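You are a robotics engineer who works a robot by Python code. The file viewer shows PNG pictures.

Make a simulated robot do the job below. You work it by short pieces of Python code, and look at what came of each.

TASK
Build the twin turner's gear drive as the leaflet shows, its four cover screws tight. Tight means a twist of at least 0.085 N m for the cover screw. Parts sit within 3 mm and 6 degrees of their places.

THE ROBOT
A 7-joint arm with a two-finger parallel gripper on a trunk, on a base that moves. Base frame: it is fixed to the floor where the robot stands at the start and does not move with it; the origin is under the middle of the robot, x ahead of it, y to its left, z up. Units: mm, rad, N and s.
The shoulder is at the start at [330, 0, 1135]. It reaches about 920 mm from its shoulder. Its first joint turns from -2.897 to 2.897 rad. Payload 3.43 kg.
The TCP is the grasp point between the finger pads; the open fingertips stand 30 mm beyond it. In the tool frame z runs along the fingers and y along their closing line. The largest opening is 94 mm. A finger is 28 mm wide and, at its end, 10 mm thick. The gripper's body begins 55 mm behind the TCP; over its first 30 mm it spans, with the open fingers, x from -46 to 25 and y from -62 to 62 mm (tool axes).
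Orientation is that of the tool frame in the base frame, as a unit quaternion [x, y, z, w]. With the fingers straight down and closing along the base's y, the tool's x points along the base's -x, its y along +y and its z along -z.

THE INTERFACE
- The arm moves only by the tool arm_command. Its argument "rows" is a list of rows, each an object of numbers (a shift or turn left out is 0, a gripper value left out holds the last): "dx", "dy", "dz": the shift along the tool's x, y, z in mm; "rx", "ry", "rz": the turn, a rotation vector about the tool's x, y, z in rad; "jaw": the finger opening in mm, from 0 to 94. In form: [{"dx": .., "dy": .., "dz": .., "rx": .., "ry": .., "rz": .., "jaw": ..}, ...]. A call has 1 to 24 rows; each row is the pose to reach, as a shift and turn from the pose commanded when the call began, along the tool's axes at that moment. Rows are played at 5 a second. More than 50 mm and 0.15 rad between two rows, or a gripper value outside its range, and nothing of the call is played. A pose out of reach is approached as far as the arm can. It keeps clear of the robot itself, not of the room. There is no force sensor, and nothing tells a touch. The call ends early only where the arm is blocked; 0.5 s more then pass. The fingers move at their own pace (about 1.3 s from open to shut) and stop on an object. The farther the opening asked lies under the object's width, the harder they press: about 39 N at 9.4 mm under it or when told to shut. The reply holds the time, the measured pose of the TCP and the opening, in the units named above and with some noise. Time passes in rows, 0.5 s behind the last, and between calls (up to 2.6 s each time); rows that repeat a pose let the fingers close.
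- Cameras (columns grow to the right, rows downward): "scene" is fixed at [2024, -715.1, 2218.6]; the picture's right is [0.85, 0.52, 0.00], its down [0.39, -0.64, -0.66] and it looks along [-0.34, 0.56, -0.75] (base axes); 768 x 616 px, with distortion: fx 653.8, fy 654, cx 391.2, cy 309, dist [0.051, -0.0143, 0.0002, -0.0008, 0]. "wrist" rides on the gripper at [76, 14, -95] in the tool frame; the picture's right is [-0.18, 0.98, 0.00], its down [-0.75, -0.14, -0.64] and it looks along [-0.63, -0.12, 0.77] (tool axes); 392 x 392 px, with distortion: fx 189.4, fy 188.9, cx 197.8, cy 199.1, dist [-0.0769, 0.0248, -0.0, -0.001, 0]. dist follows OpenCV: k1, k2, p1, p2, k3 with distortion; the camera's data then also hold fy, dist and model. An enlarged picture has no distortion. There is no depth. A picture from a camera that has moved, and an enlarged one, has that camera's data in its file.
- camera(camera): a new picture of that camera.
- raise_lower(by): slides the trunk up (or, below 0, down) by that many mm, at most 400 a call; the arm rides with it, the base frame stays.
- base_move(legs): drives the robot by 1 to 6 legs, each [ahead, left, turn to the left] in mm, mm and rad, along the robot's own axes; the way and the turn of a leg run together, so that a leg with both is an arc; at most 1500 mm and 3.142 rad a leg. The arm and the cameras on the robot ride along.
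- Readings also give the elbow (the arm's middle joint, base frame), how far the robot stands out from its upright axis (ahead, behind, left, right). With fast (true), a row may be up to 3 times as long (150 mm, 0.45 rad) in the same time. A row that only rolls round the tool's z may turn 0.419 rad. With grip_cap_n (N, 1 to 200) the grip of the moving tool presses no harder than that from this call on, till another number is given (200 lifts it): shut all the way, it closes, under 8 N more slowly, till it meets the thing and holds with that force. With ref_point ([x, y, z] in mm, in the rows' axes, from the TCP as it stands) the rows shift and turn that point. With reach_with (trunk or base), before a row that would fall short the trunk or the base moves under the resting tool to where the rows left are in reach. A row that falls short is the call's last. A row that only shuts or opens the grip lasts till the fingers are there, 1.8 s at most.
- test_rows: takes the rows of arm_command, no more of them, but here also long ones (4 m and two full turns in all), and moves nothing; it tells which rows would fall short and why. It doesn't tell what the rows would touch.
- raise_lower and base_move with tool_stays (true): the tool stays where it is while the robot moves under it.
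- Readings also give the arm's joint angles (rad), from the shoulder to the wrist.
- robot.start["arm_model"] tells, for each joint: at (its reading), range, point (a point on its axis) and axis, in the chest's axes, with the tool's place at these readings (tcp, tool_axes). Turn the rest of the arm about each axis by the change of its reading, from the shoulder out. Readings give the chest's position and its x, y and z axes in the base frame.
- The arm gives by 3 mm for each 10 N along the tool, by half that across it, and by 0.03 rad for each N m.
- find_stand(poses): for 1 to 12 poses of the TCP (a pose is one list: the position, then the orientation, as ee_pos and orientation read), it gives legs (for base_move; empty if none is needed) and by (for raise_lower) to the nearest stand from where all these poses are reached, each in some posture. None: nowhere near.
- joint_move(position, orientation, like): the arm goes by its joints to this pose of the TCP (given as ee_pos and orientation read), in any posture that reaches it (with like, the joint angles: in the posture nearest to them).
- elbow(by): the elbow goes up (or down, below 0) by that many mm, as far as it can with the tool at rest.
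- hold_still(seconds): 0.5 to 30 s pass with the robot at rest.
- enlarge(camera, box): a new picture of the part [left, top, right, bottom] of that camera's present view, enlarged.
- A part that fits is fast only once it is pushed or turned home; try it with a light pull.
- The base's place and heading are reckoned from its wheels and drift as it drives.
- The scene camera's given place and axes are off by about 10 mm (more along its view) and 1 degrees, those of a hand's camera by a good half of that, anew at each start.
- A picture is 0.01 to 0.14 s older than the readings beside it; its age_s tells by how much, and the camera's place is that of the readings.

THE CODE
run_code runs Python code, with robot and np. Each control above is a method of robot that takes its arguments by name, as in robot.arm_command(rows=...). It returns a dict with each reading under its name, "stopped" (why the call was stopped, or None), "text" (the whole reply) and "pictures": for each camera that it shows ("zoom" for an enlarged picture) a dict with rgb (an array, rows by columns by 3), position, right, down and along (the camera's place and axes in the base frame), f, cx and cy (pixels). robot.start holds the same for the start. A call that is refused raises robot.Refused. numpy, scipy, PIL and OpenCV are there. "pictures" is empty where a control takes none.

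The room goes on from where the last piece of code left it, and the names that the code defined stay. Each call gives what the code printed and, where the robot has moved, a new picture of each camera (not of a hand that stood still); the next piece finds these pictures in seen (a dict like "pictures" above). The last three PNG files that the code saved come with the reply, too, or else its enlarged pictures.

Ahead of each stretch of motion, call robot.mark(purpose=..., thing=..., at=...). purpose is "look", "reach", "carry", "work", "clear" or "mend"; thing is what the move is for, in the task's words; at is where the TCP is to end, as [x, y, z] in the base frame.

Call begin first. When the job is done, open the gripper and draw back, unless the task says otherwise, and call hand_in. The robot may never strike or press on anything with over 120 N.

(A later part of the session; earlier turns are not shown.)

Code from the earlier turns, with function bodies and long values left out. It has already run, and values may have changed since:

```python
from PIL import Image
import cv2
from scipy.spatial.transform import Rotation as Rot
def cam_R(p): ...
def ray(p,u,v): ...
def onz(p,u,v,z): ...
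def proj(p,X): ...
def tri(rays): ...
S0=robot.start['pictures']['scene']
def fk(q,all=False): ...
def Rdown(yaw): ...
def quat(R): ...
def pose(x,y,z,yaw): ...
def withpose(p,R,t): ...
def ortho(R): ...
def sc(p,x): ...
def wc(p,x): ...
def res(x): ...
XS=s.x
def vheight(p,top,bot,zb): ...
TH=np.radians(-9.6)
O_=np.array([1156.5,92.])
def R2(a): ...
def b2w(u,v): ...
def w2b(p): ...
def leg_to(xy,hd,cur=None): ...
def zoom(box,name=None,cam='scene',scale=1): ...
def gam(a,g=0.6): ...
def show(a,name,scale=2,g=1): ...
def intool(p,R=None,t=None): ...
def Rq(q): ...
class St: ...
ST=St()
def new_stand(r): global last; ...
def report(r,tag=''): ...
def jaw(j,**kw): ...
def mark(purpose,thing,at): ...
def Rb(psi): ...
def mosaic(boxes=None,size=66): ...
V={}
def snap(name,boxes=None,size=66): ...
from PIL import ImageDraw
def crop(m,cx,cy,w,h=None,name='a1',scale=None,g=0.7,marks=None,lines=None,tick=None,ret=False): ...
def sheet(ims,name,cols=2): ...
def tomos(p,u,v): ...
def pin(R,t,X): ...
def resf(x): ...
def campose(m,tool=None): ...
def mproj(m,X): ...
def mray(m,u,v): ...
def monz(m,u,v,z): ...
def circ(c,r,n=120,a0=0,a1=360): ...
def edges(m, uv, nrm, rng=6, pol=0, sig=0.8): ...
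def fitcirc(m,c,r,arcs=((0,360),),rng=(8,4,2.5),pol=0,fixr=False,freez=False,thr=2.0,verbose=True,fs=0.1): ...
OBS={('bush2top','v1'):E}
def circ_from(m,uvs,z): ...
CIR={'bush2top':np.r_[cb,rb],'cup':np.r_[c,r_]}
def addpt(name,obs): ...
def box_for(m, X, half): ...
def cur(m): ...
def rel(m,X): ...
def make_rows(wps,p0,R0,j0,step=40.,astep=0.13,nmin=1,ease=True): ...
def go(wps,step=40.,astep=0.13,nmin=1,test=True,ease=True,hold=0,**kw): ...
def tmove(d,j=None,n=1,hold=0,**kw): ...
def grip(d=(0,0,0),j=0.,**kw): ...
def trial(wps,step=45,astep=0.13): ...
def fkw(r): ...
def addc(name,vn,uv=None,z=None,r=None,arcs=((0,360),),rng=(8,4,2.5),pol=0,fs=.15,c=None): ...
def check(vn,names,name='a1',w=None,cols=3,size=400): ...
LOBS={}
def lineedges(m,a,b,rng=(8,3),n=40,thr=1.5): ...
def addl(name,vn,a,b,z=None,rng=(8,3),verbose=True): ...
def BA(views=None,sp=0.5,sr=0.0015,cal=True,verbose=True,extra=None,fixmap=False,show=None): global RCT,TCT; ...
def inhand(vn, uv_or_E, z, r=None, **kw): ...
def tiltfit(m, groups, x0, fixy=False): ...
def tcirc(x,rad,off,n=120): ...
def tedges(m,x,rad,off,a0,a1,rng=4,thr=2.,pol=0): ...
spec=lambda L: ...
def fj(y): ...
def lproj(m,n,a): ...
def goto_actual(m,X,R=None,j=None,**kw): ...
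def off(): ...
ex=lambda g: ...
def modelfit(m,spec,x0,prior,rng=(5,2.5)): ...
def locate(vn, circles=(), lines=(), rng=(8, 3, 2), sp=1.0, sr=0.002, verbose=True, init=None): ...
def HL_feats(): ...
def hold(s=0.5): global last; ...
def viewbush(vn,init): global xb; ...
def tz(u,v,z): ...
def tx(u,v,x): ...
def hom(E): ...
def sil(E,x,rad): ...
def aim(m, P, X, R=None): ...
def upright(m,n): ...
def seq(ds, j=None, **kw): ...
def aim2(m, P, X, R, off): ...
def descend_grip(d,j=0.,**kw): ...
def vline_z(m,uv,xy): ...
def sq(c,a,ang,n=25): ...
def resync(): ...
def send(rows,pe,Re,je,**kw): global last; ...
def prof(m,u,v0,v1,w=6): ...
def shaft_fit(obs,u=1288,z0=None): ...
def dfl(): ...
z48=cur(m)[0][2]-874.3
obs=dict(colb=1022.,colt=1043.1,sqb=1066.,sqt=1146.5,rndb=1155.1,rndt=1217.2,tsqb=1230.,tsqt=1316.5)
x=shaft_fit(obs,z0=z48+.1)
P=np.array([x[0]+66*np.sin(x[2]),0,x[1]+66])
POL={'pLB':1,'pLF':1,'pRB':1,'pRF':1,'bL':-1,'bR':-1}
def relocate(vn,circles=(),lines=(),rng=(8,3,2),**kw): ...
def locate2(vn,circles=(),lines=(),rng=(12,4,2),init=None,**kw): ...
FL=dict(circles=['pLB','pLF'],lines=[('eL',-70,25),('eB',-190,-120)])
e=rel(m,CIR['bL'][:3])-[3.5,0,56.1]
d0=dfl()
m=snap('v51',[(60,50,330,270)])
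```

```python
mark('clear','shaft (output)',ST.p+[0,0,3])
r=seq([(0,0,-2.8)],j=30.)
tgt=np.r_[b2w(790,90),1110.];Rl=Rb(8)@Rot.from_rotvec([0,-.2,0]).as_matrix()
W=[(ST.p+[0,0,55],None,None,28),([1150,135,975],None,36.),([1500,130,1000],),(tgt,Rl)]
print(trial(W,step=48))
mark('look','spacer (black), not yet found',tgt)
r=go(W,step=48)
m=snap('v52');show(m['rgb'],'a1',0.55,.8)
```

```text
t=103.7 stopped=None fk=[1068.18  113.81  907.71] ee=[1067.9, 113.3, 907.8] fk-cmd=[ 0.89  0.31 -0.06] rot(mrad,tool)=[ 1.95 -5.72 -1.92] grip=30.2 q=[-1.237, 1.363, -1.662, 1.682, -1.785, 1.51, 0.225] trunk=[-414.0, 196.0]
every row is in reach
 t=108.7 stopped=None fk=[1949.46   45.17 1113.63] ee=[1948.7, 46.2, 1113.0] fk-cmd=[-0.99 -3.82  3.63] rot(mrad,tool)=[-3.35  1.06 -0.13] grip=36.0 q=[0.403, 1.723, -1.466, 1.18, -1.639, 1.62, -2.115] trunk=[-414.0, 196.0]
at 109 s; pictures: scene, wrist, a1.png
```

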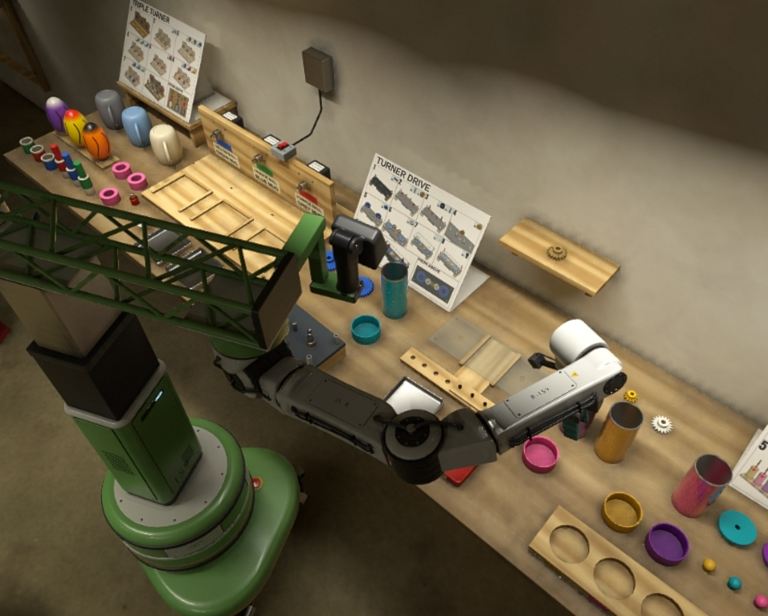

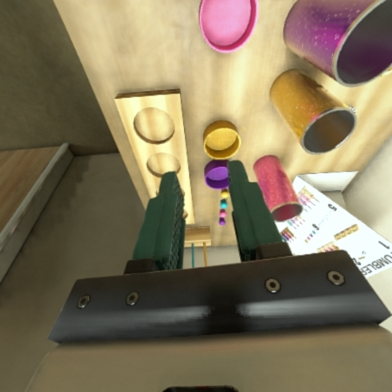

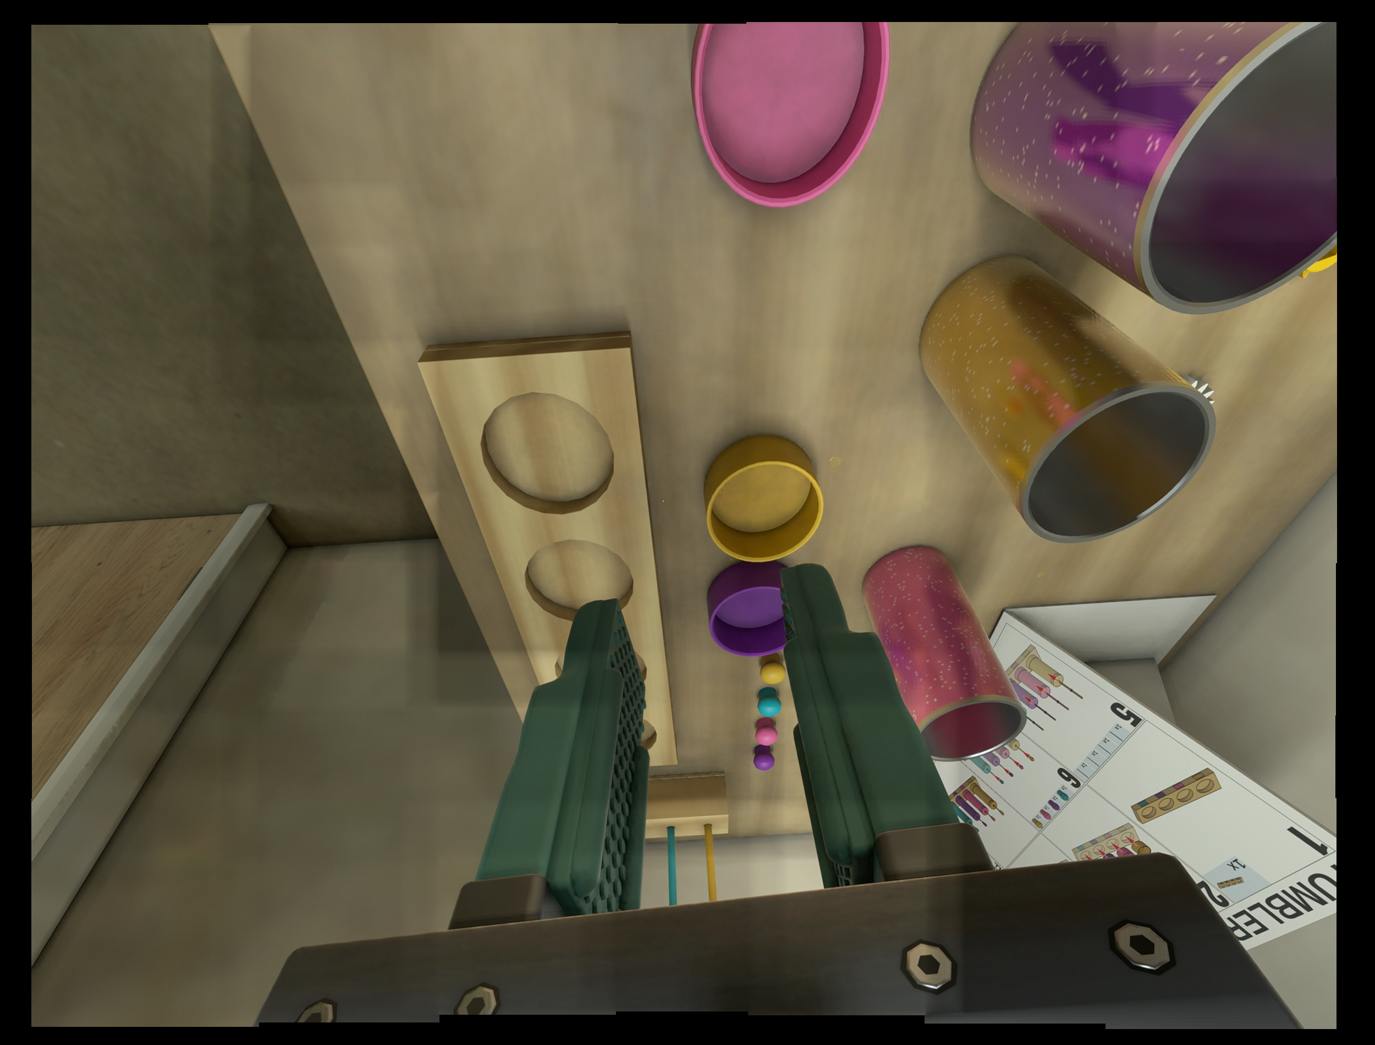

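```python
r=jaw(94.)
m=snap('v53',[(120,120,340,270)]);crop(m,1450,1280,1000,700,name='a1',scale=1.3,g=.8)
```

```text
t=110.0 stopped=None fk=[1949.87   44.7  1112.89] ee=[1949.0, 45.9, 1112.7] fk-cmd=[-0.57 -4.29  2.89] rot(mrad,tool)=[-0.35 -0.4  -0.12] grip=94.1 q=[0.403, 1.723, -1.468, 1.18, -1.641, 1.62, -2.115] trunk=[-406.0, 204.0]
at 110 s; pictures: scene, wrist, a1.png
```

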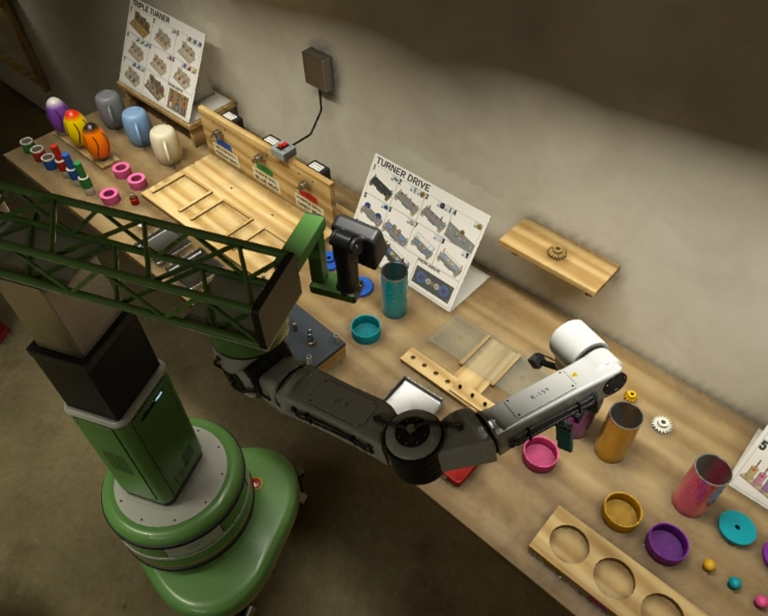

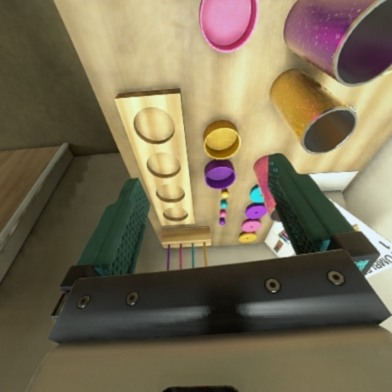

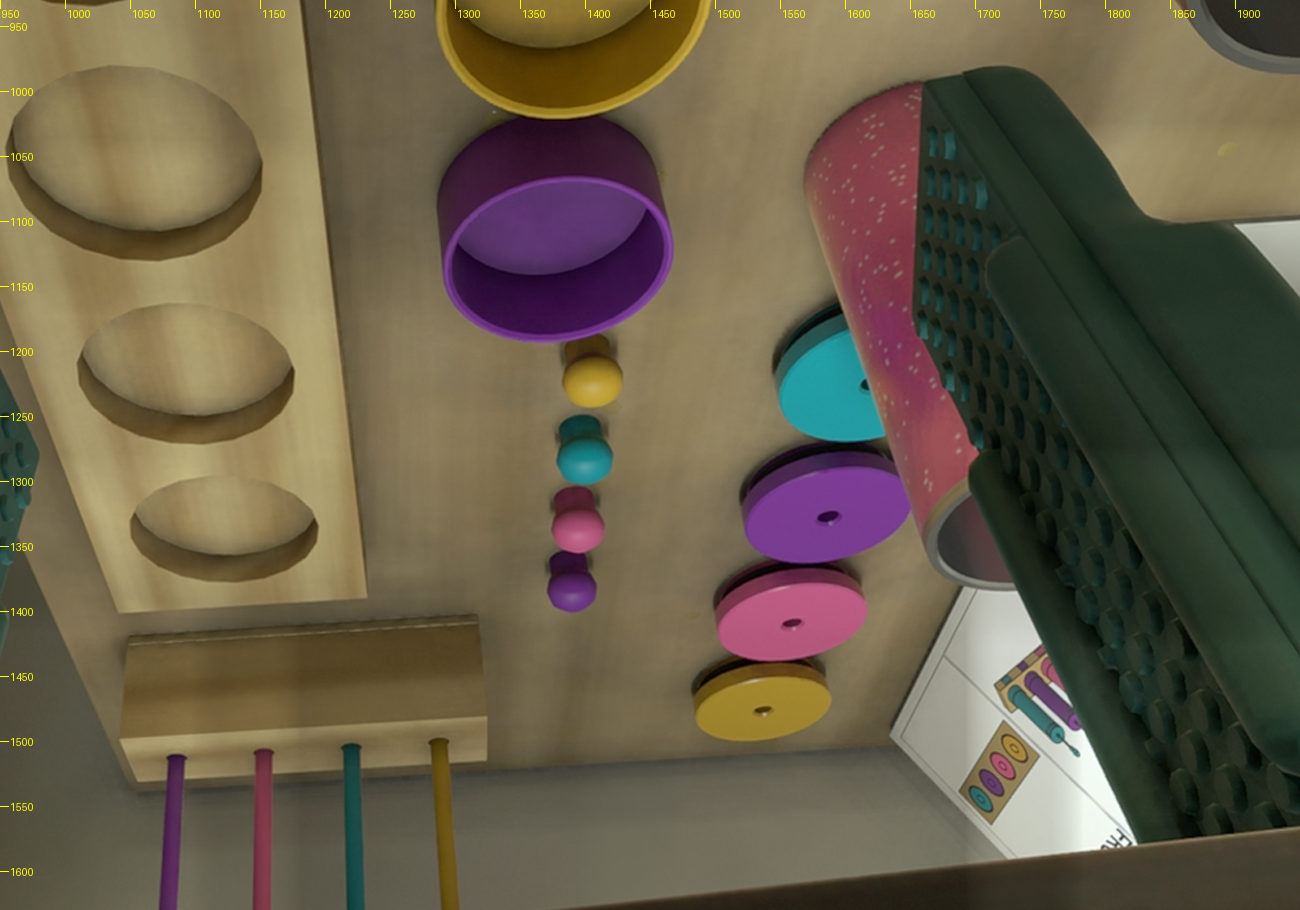

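```python
ims=[]
for b in [[60,180,188,282],[290,150,418,252],[440,250,568,352],[520,280,648,382],[0,280,128,382],[0,0,128,102]]:
    z=zoom(b);im=Image.fromarray(gam(z['rgb'],.6)).resize((640,512));ims.append(im)
sheet(ims[:4],'a1');sheet(ims[4:],'a2')
```

```text
at 110 s; pictures: a1.png, a2.png
```

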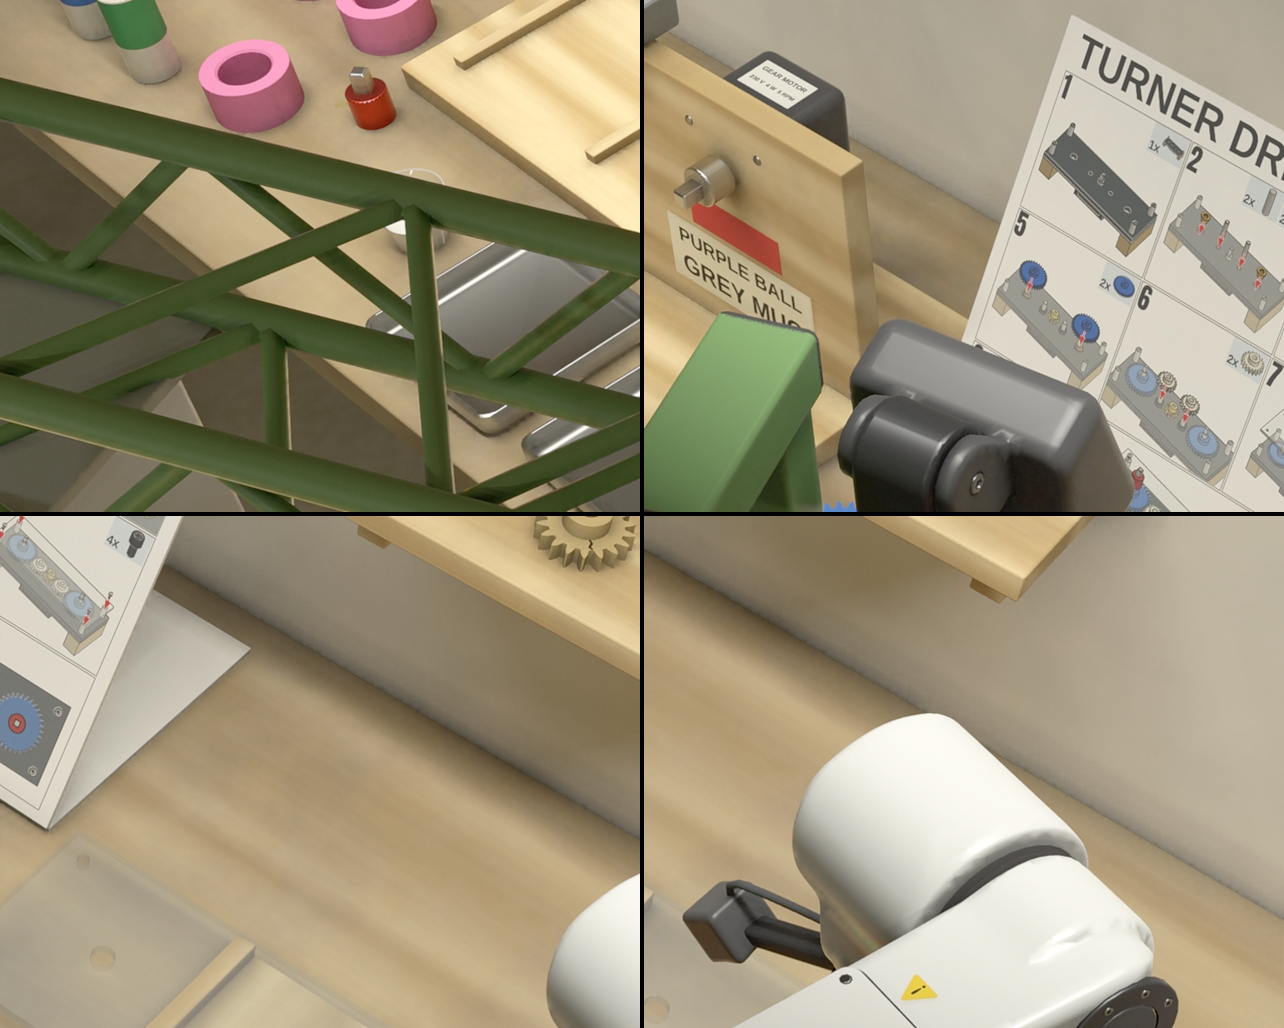

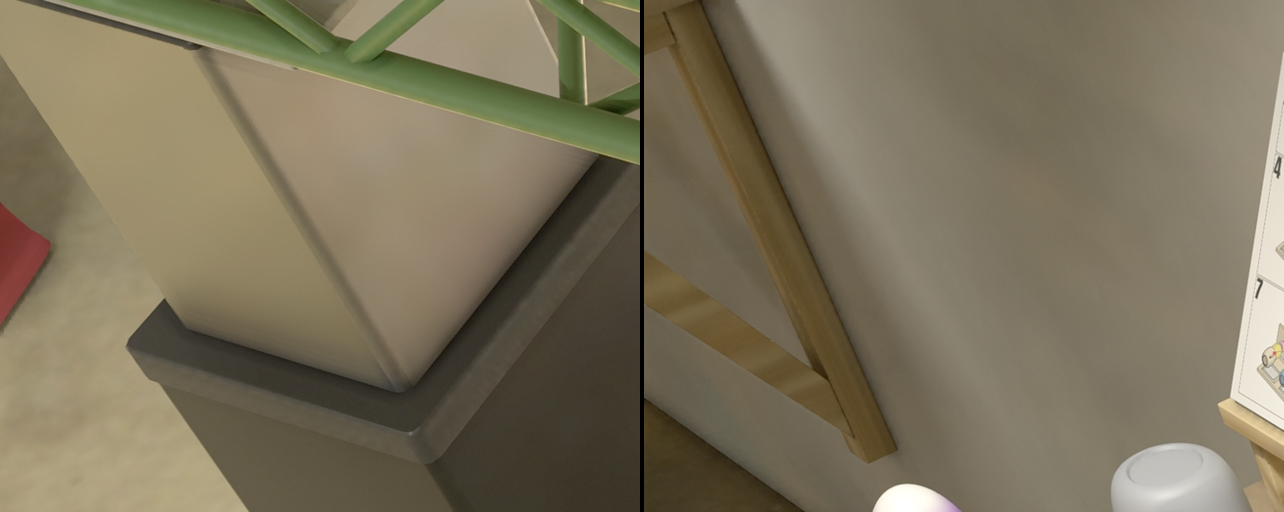

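```python
uu,vv=np.meshgrid(np.arange(-1450,1560,2.),np.arange(620,-160,-2.))
XY=(R2(TH)@np.stack([uu.ravel(),vv.ravel()])).T+O_;G3=np.c_[XY,np.full(len(XY),802.)]
def ortho_scene(p):
    q=proj(sc(p,XS),G3).astype(np.float32);return cv2.remap(p['rgb'],q[:,0].reshape(uu.shape),q[:,1].reshape(uu.shape),cv2.INTER_CUBIC)
def ortho_wrist(m):
    R,t=campose(m);c=(G3-t)@R;q=pin(R,t,G3).astype(np.float32);q[c[:,2]<20]=-1
    return cv2.remap(cv2.GaussianBlur(m['rgb'],(0,0),2),q[:,0].reshape(uu.shape),q[:,1].reshape(uu.shape),cv2.INTER_LINEAR)
def lab(a):
    im=Image.fromarray(gam(a,.7));d=ImageDraw.Draw(im)
    for u in range(-1400,1560,200): d.text(((u+1450)/2,2),str(u),fill=(255,255,0));d.line([((u+1450)/2,0),((u+1450)/2,6)],fill=(255,255,0))
    for v in range(0,620,200): d.text((2,(620-v)/2),str(v),fill=(255,255,0))
    return im
sheet([lab(ortho_scene(S0)),lab(ortho_scene(seen['scene'])),lab(np.maximum(ortho_wrist(V['v52']),0))],'a1',1)
sheet([lab(ortho_wrist(V[k])) for k in ['v13','v5','v11']],'a2',1)
```

```text
at 110 s; pictures: a1.png, a2.png
```

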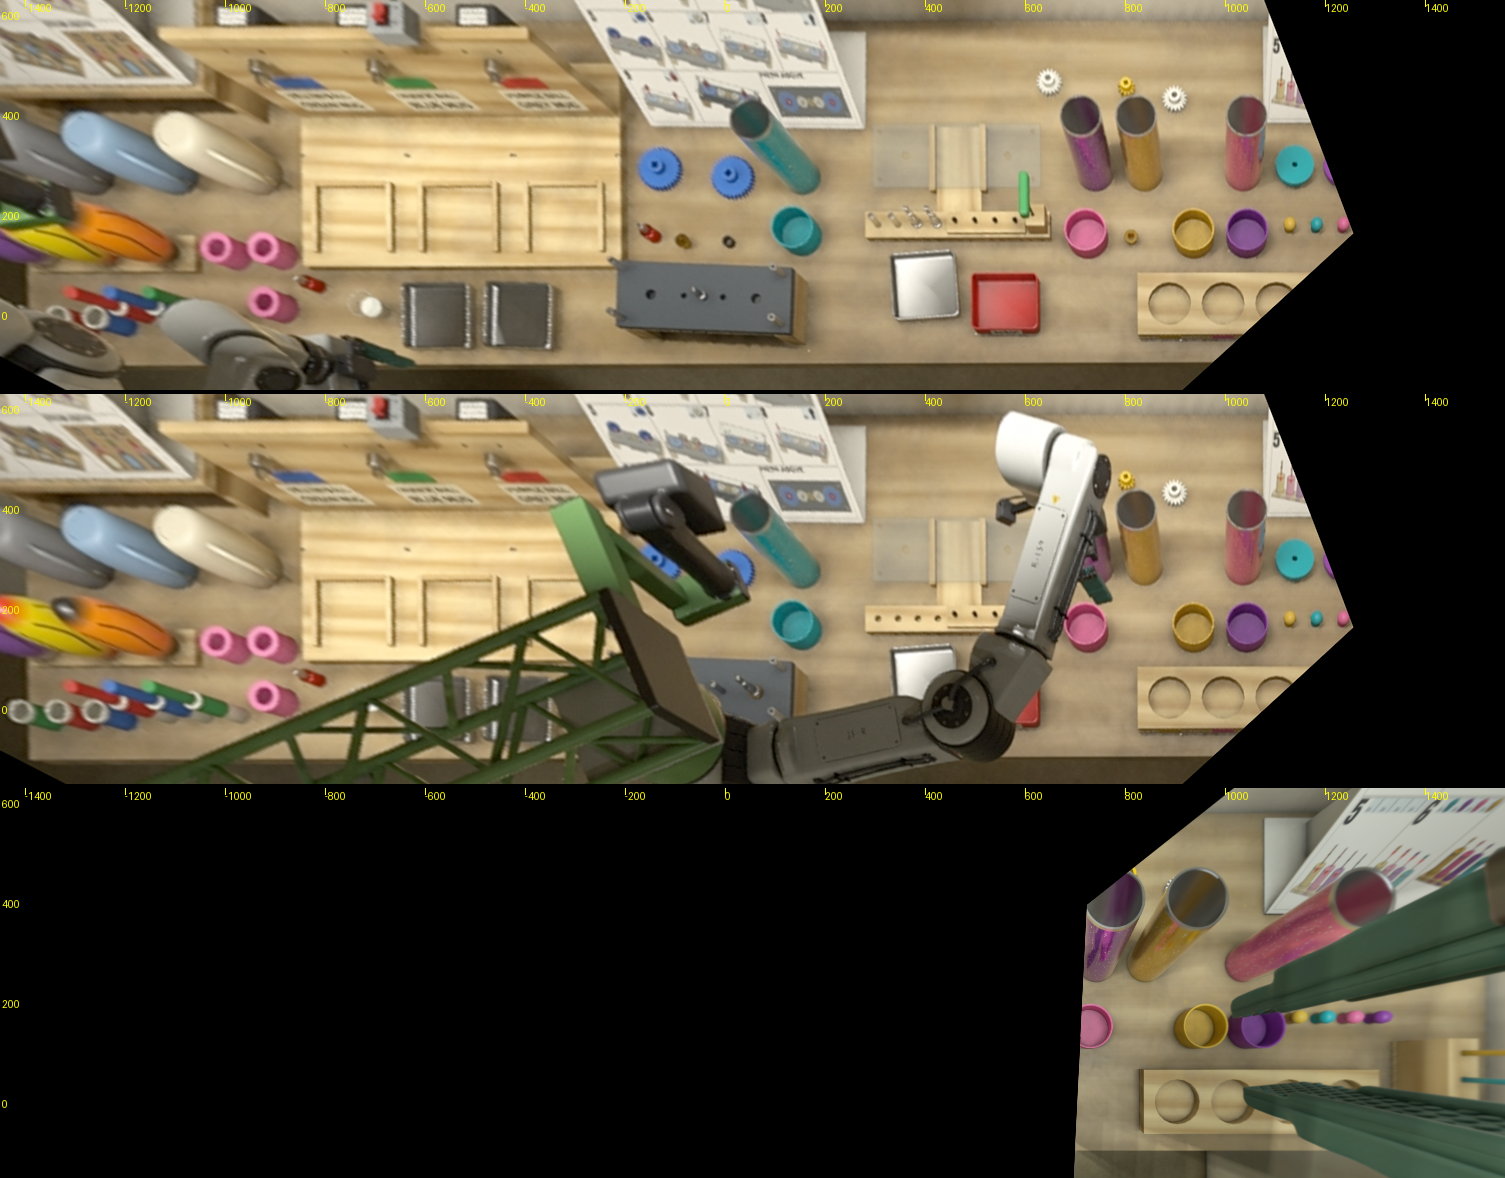

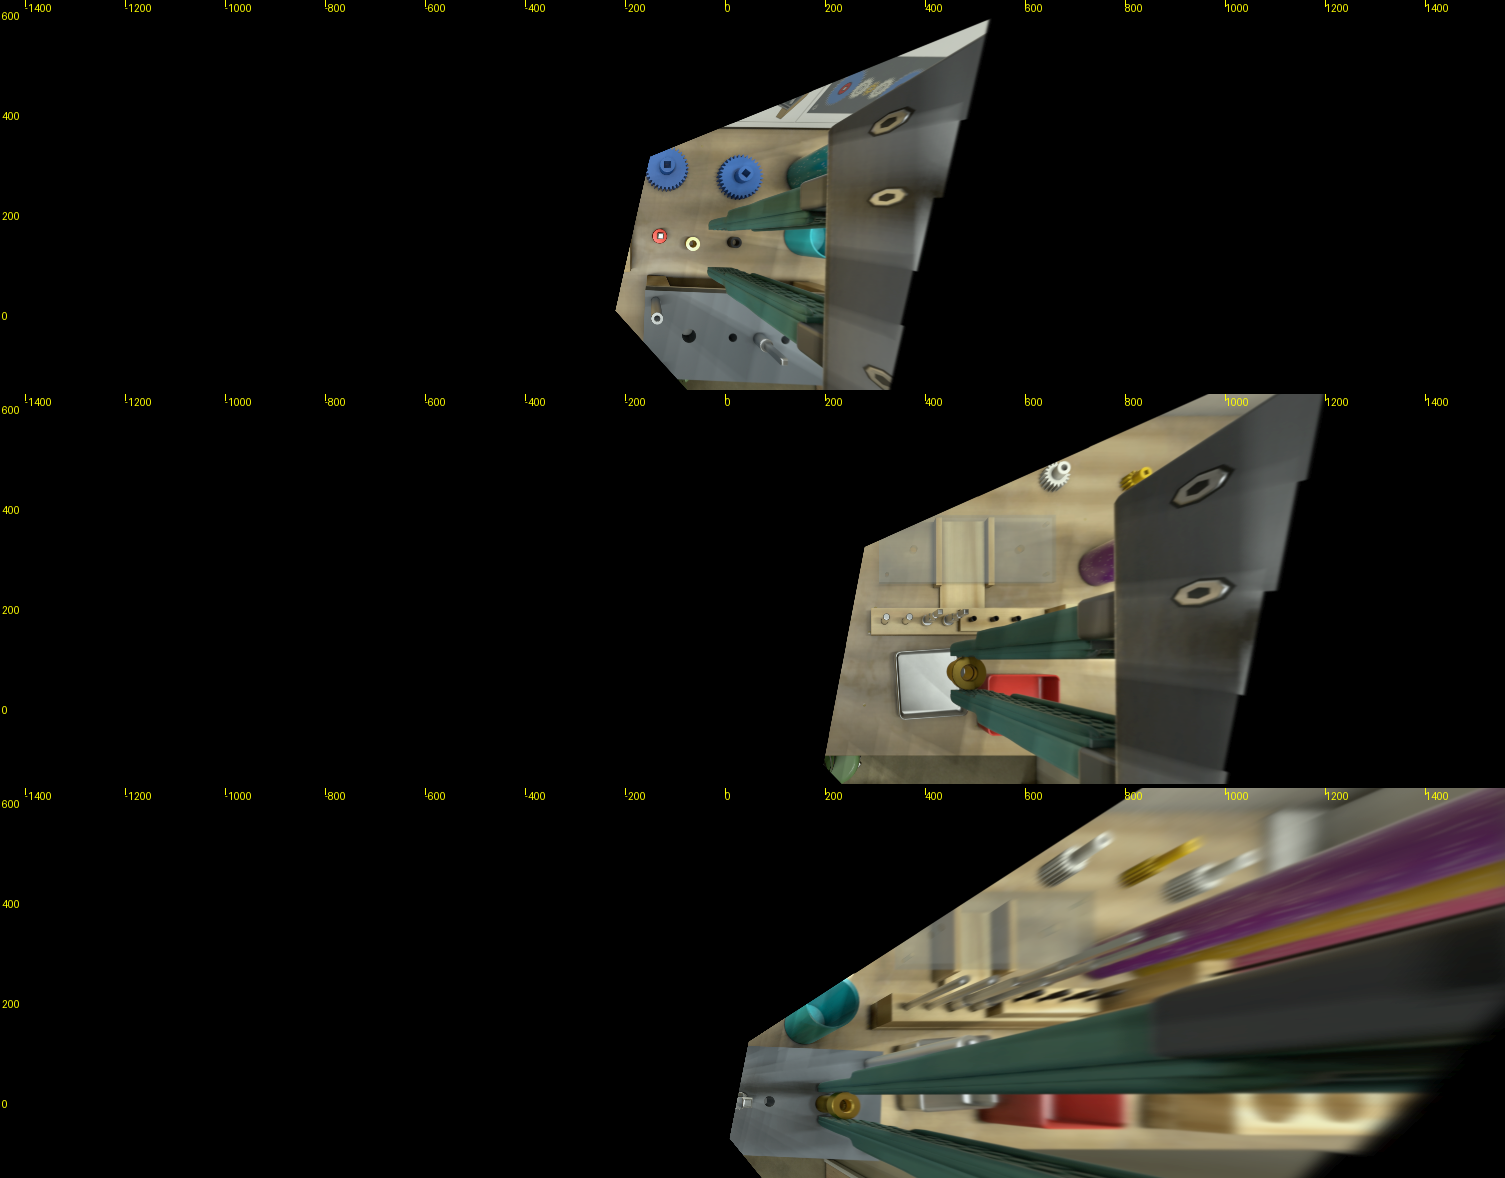

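```python
m=V['v53']
B=monz(m,1316,1403,800.5);zt=vline_z(m,(1323,1481),B);print(w2b(B),zt,w2b(monz(m,1324,1514,zt)),w2b(monz(m,1050,1418,800.5)),'hidden to',w2b(monz(m,1324,1514,800.5)),w2b(monz(m,1054,1530,800.5)),'wall',w2b(monz(m,1450,1513,800.5)),w2b(monz(m,1055,1538,800.5)))
crop(m,1250,1480,500,260,name='a1',scale=2.6,g=.6)
z=zoom([95,95,215,185]);show(z['rgb'],'a2',1.5,.45)
z=zoom([10,115,130,205]);show(z['rgb'],'a3',1.5,.5)
```

```text
[1335.53  112.54] 859.3930082911222 [1384.7   113.34] [1334.14  -70.73] hidden to [1510.03  118.92] [1510.1  -101.35] wall [1522.08  222.41] [1525.26 -103.4 ]
at 110 s; pictures: a1.png, a2.png, a3.png
```

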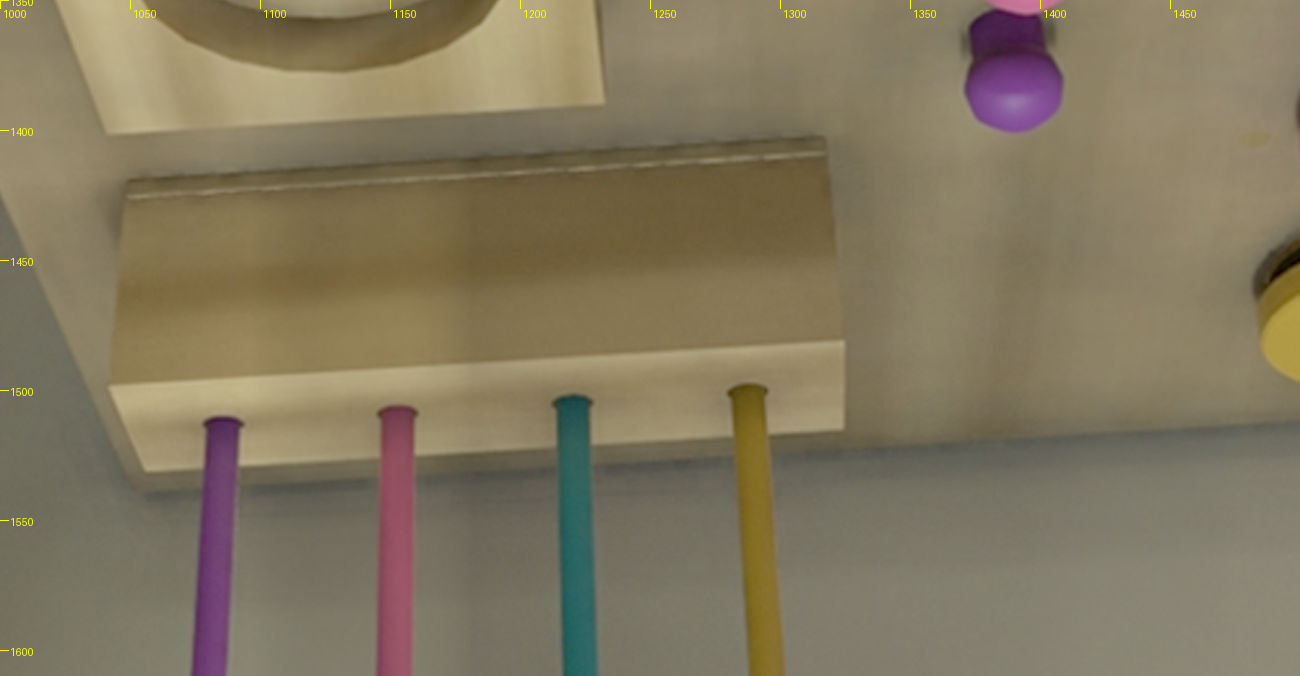

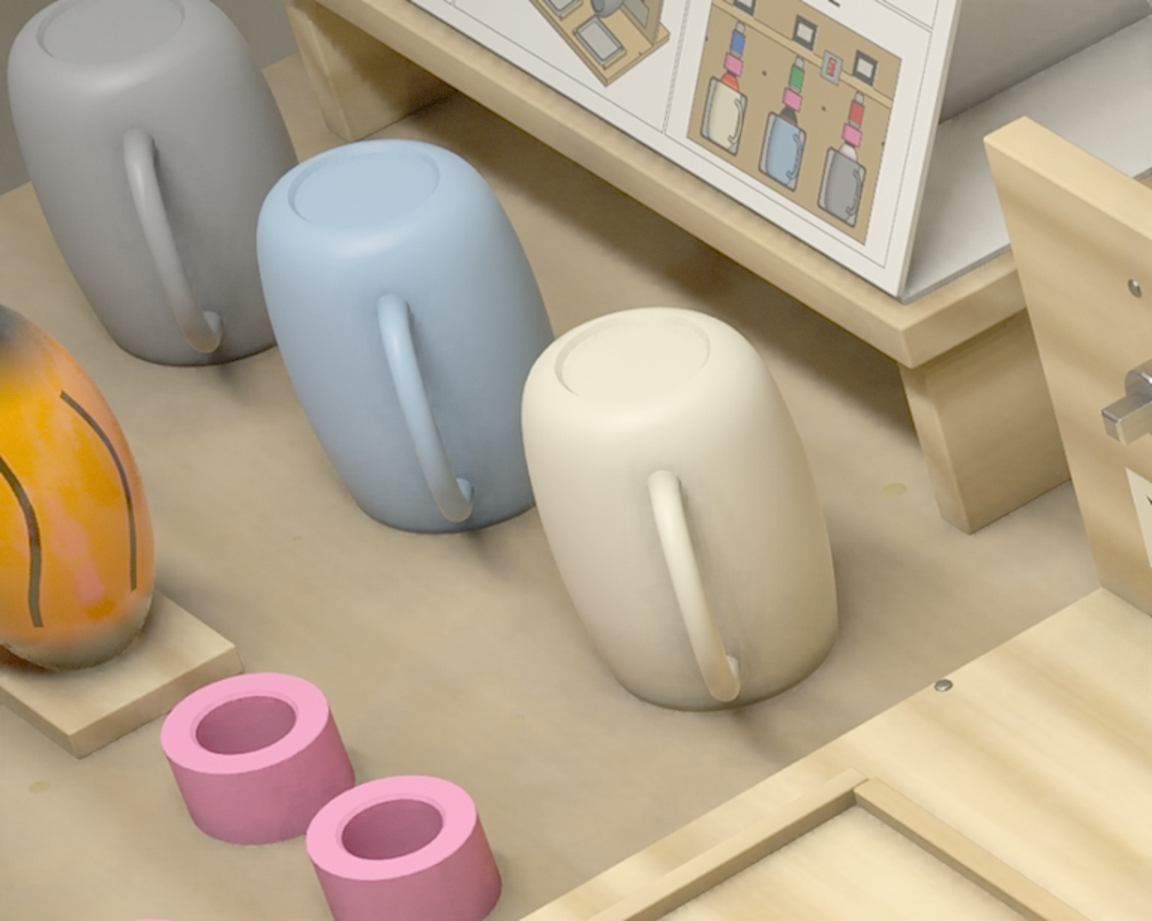

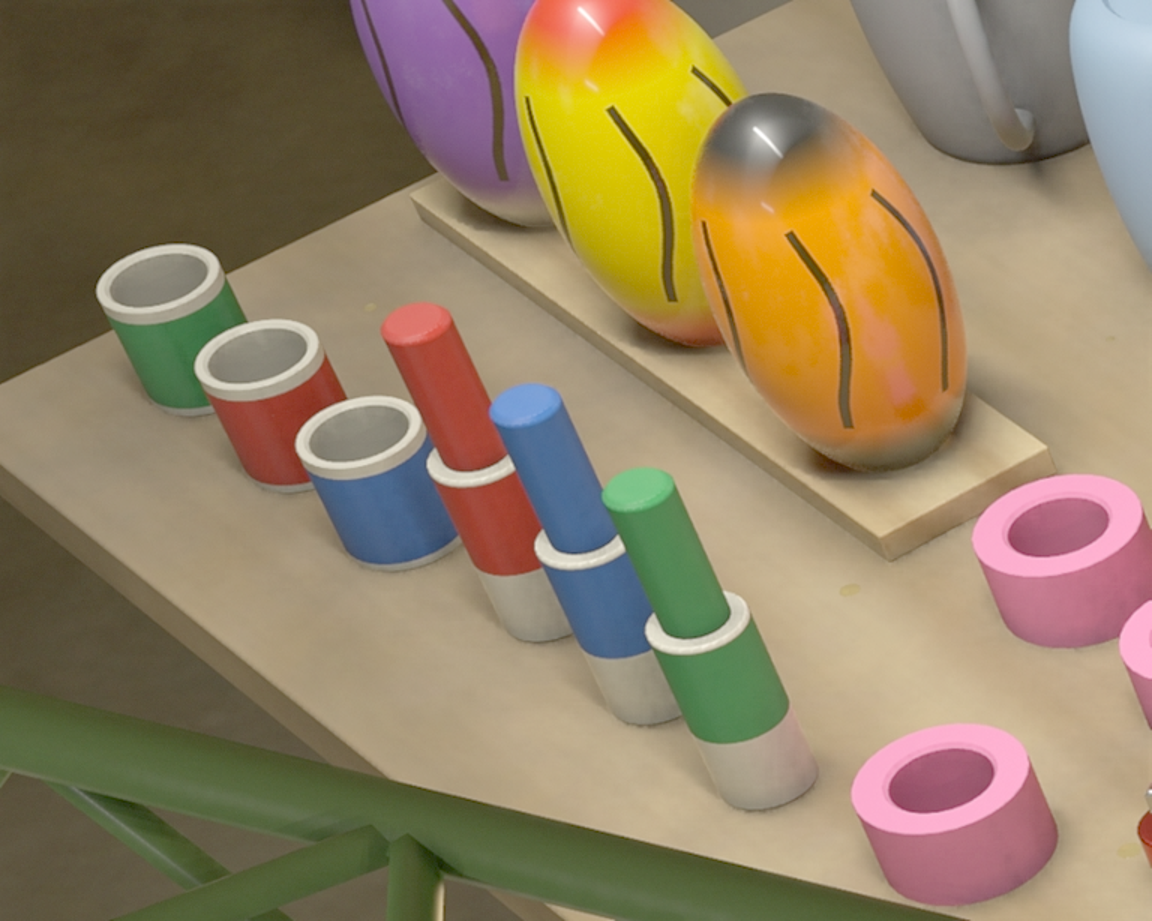

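```python
t1=np.r_[b2w(840,100),1290.]
print(trial([(t1,Rb(0))]))
Rleft=Rb(-178)@Rot.from_rotvec([0,-.35,0]).as_matrix()
for z in [1150,1200,1290]:
    print(z,trial([(t1,Rb(0)),(np.r_[b2w(600,280),z],Rb(-90)),(np.r_[b2w(250,340),z],Rleft)],step=60,astep=.3))
```

```text
would fall short: row 5, 6 (row 5: joint 4 at its end (1 is at the shoulder); short by 11.0 mm and 0.017 rad; the last pose is in reach with the trunk moved by 50.0 mm; with reach_with the robot looks for a place from which the rows are in reach)
1150 would fall short: row 4, 15 (row 4: joint 4 at its end (1 is at the shoulder); short by 17.0 mm and 0.07 rad; another posture of the arm reaches the last pose; with reach_with the robot looks for a place from which the rows are in reach)
1200 would fall short: row 4, 15 (row 4: joint 4 at its end (1 is at the shoulder); short by 19.0 mm and 0.07 rad; another posture of the arm reaches the last pose; with reach_with the robot looks for a place from which the rows are in reach)
1290 would fall short: row 4, 5, 6, 15, 16 (row 4: joint 4 at its end (1 is at the shoulder); short by 24.0 mm and 0.07 rad; the last pose is in reach with the trunk moved by 100.0 mm; with reach_with the robot looks for a place from which the rows are in reach)
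at 110 s; pictures: scene, wrist
```

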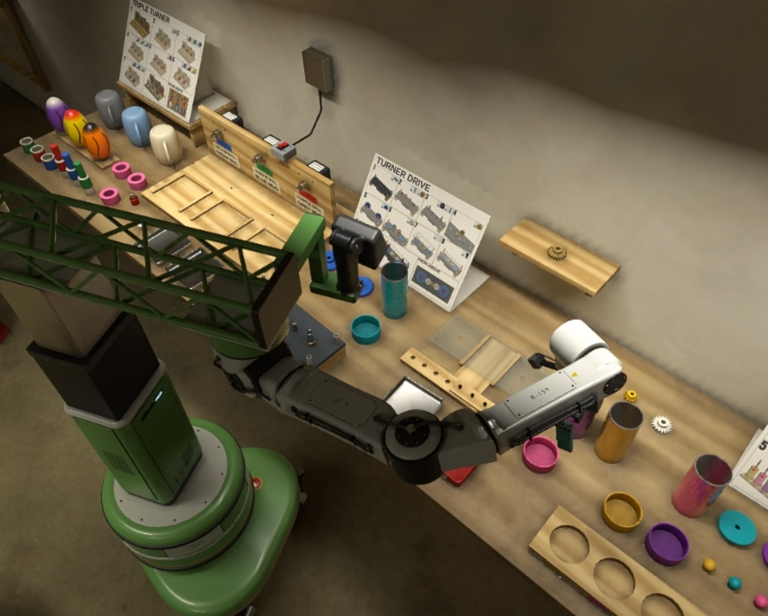

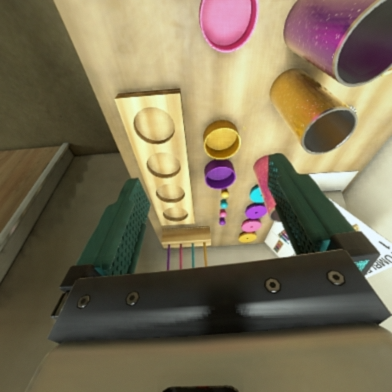

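```python
t1=np.r_[b2w(835,90),1290.];R1=Rb(0)@Rot.from_rotvec([0,-.25,0]).as_matrix()
print(trial([(t1,R1)]))
mark('look','spacer (black), not yet found',t1)
r=go([(t1,R1)],step=45)
m=snap('v54');show(m['rgb'],'a1',0.5,.8);q=mproj(m,np.r_[b2w(1430,20),800])[0];crop(m,q[0]+60,q[1],520,300,name='a2',scale=2.4,g=.7)
```

```text
every row is in reach
 t=111.7 stopped=None fk=[1995.41   40.94 1291.13] ee=[1994.6, 40.1, 1290.7] fk-cmd=[ 0.6  -0.55  1.13] rot(mrad,tool)=[-0.79 -1.76  1.69] grip=94.1 q=[0.185, 1.99, -1.456, 0.602, -1.609, 1.806, -2.337] trunk=[-406.0, 204.0]
at 112 s; pictures: scene, wrist, a1.png, a2.png
```

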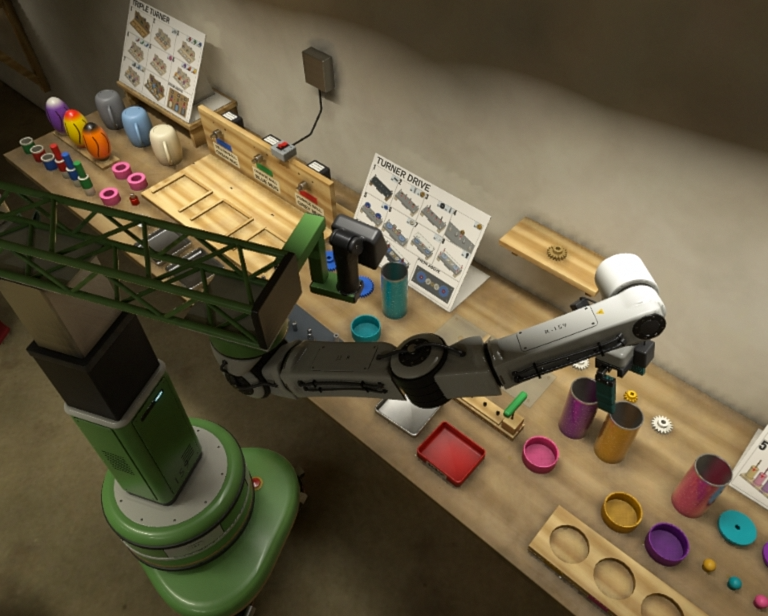

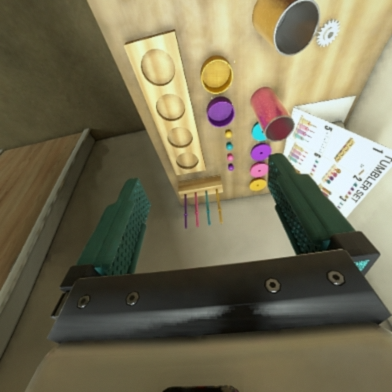

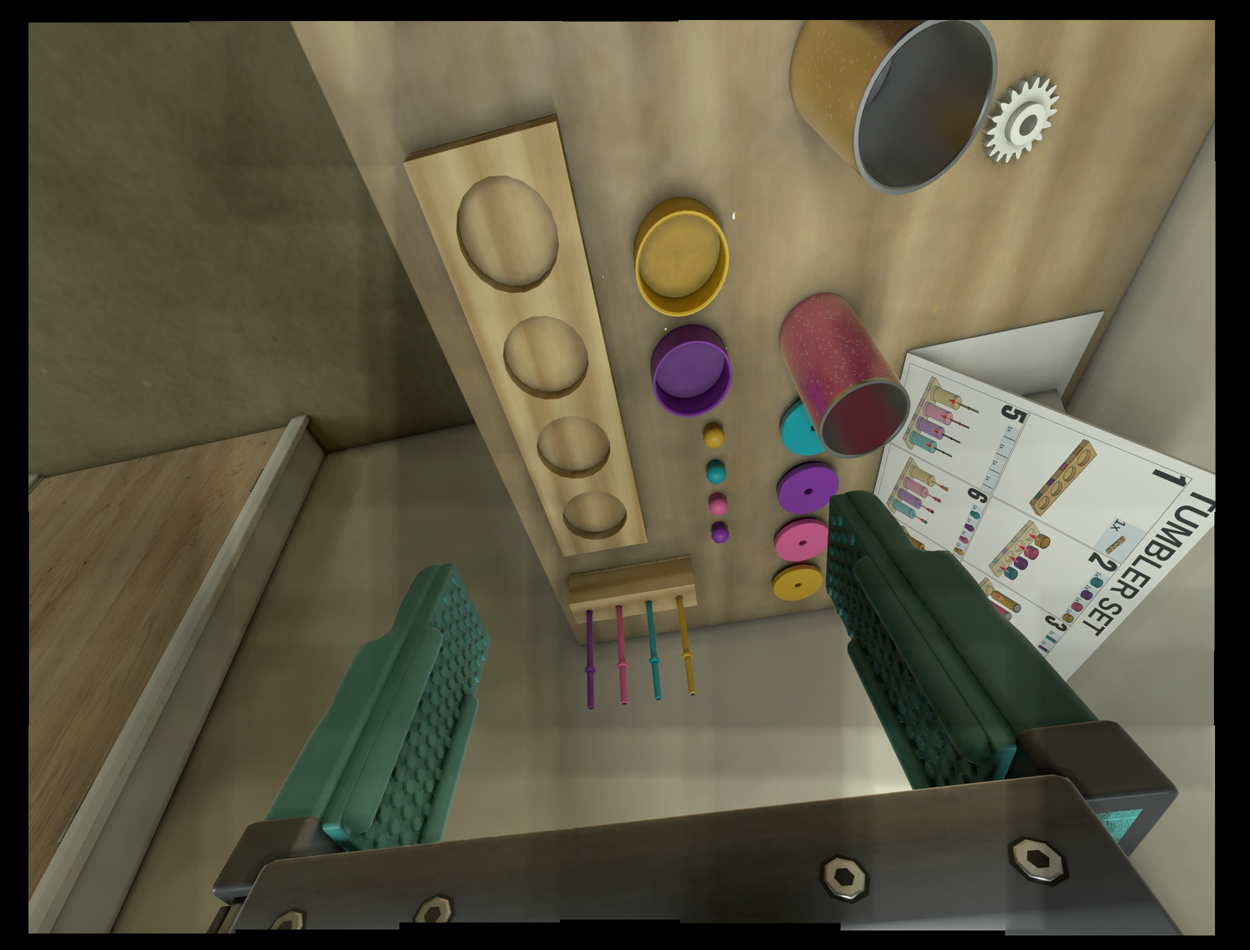

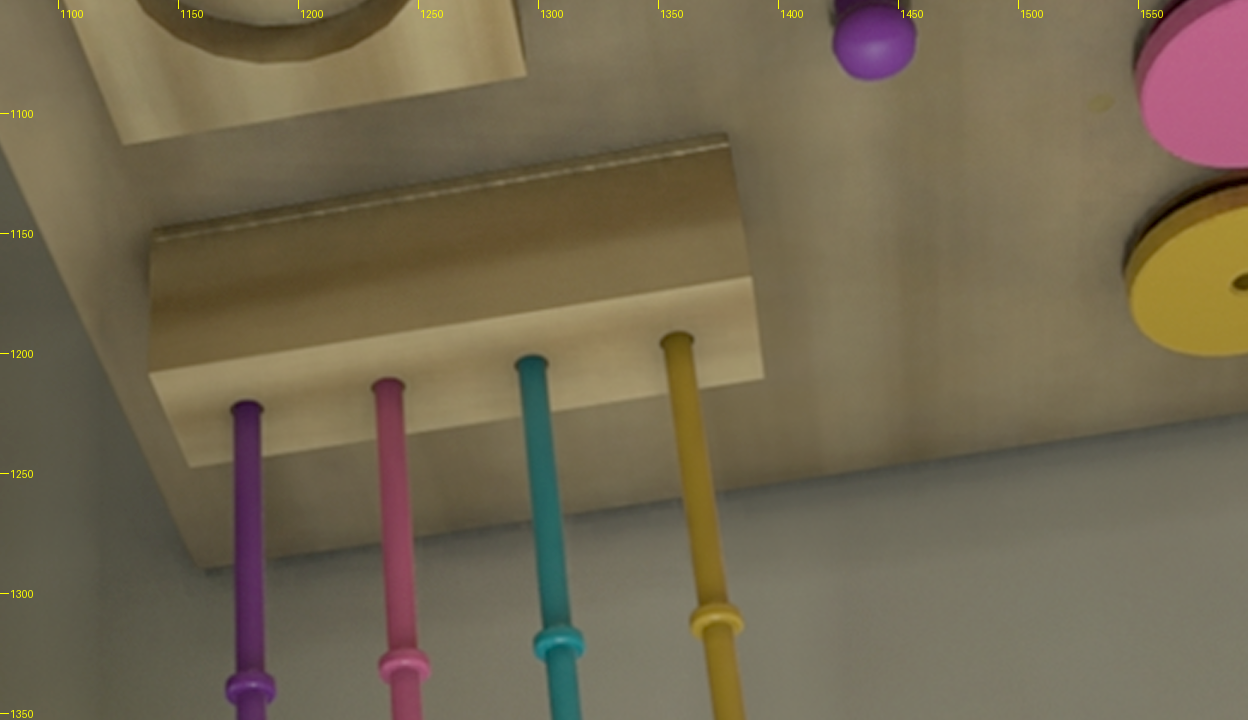

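```python
r=robot.camera(camera='scene')
from PIL import Image
Image.fromarray(r['pictures']['scene']['rgb']).save('s.png')
r=robot.camera(camera='wrist')
Image.fromarray(r['pictures']['wrist']['rgb']).save('w.png')
print(r['text'])
```

```text
taken
at 112 s; pictures: s.png, w.png
```

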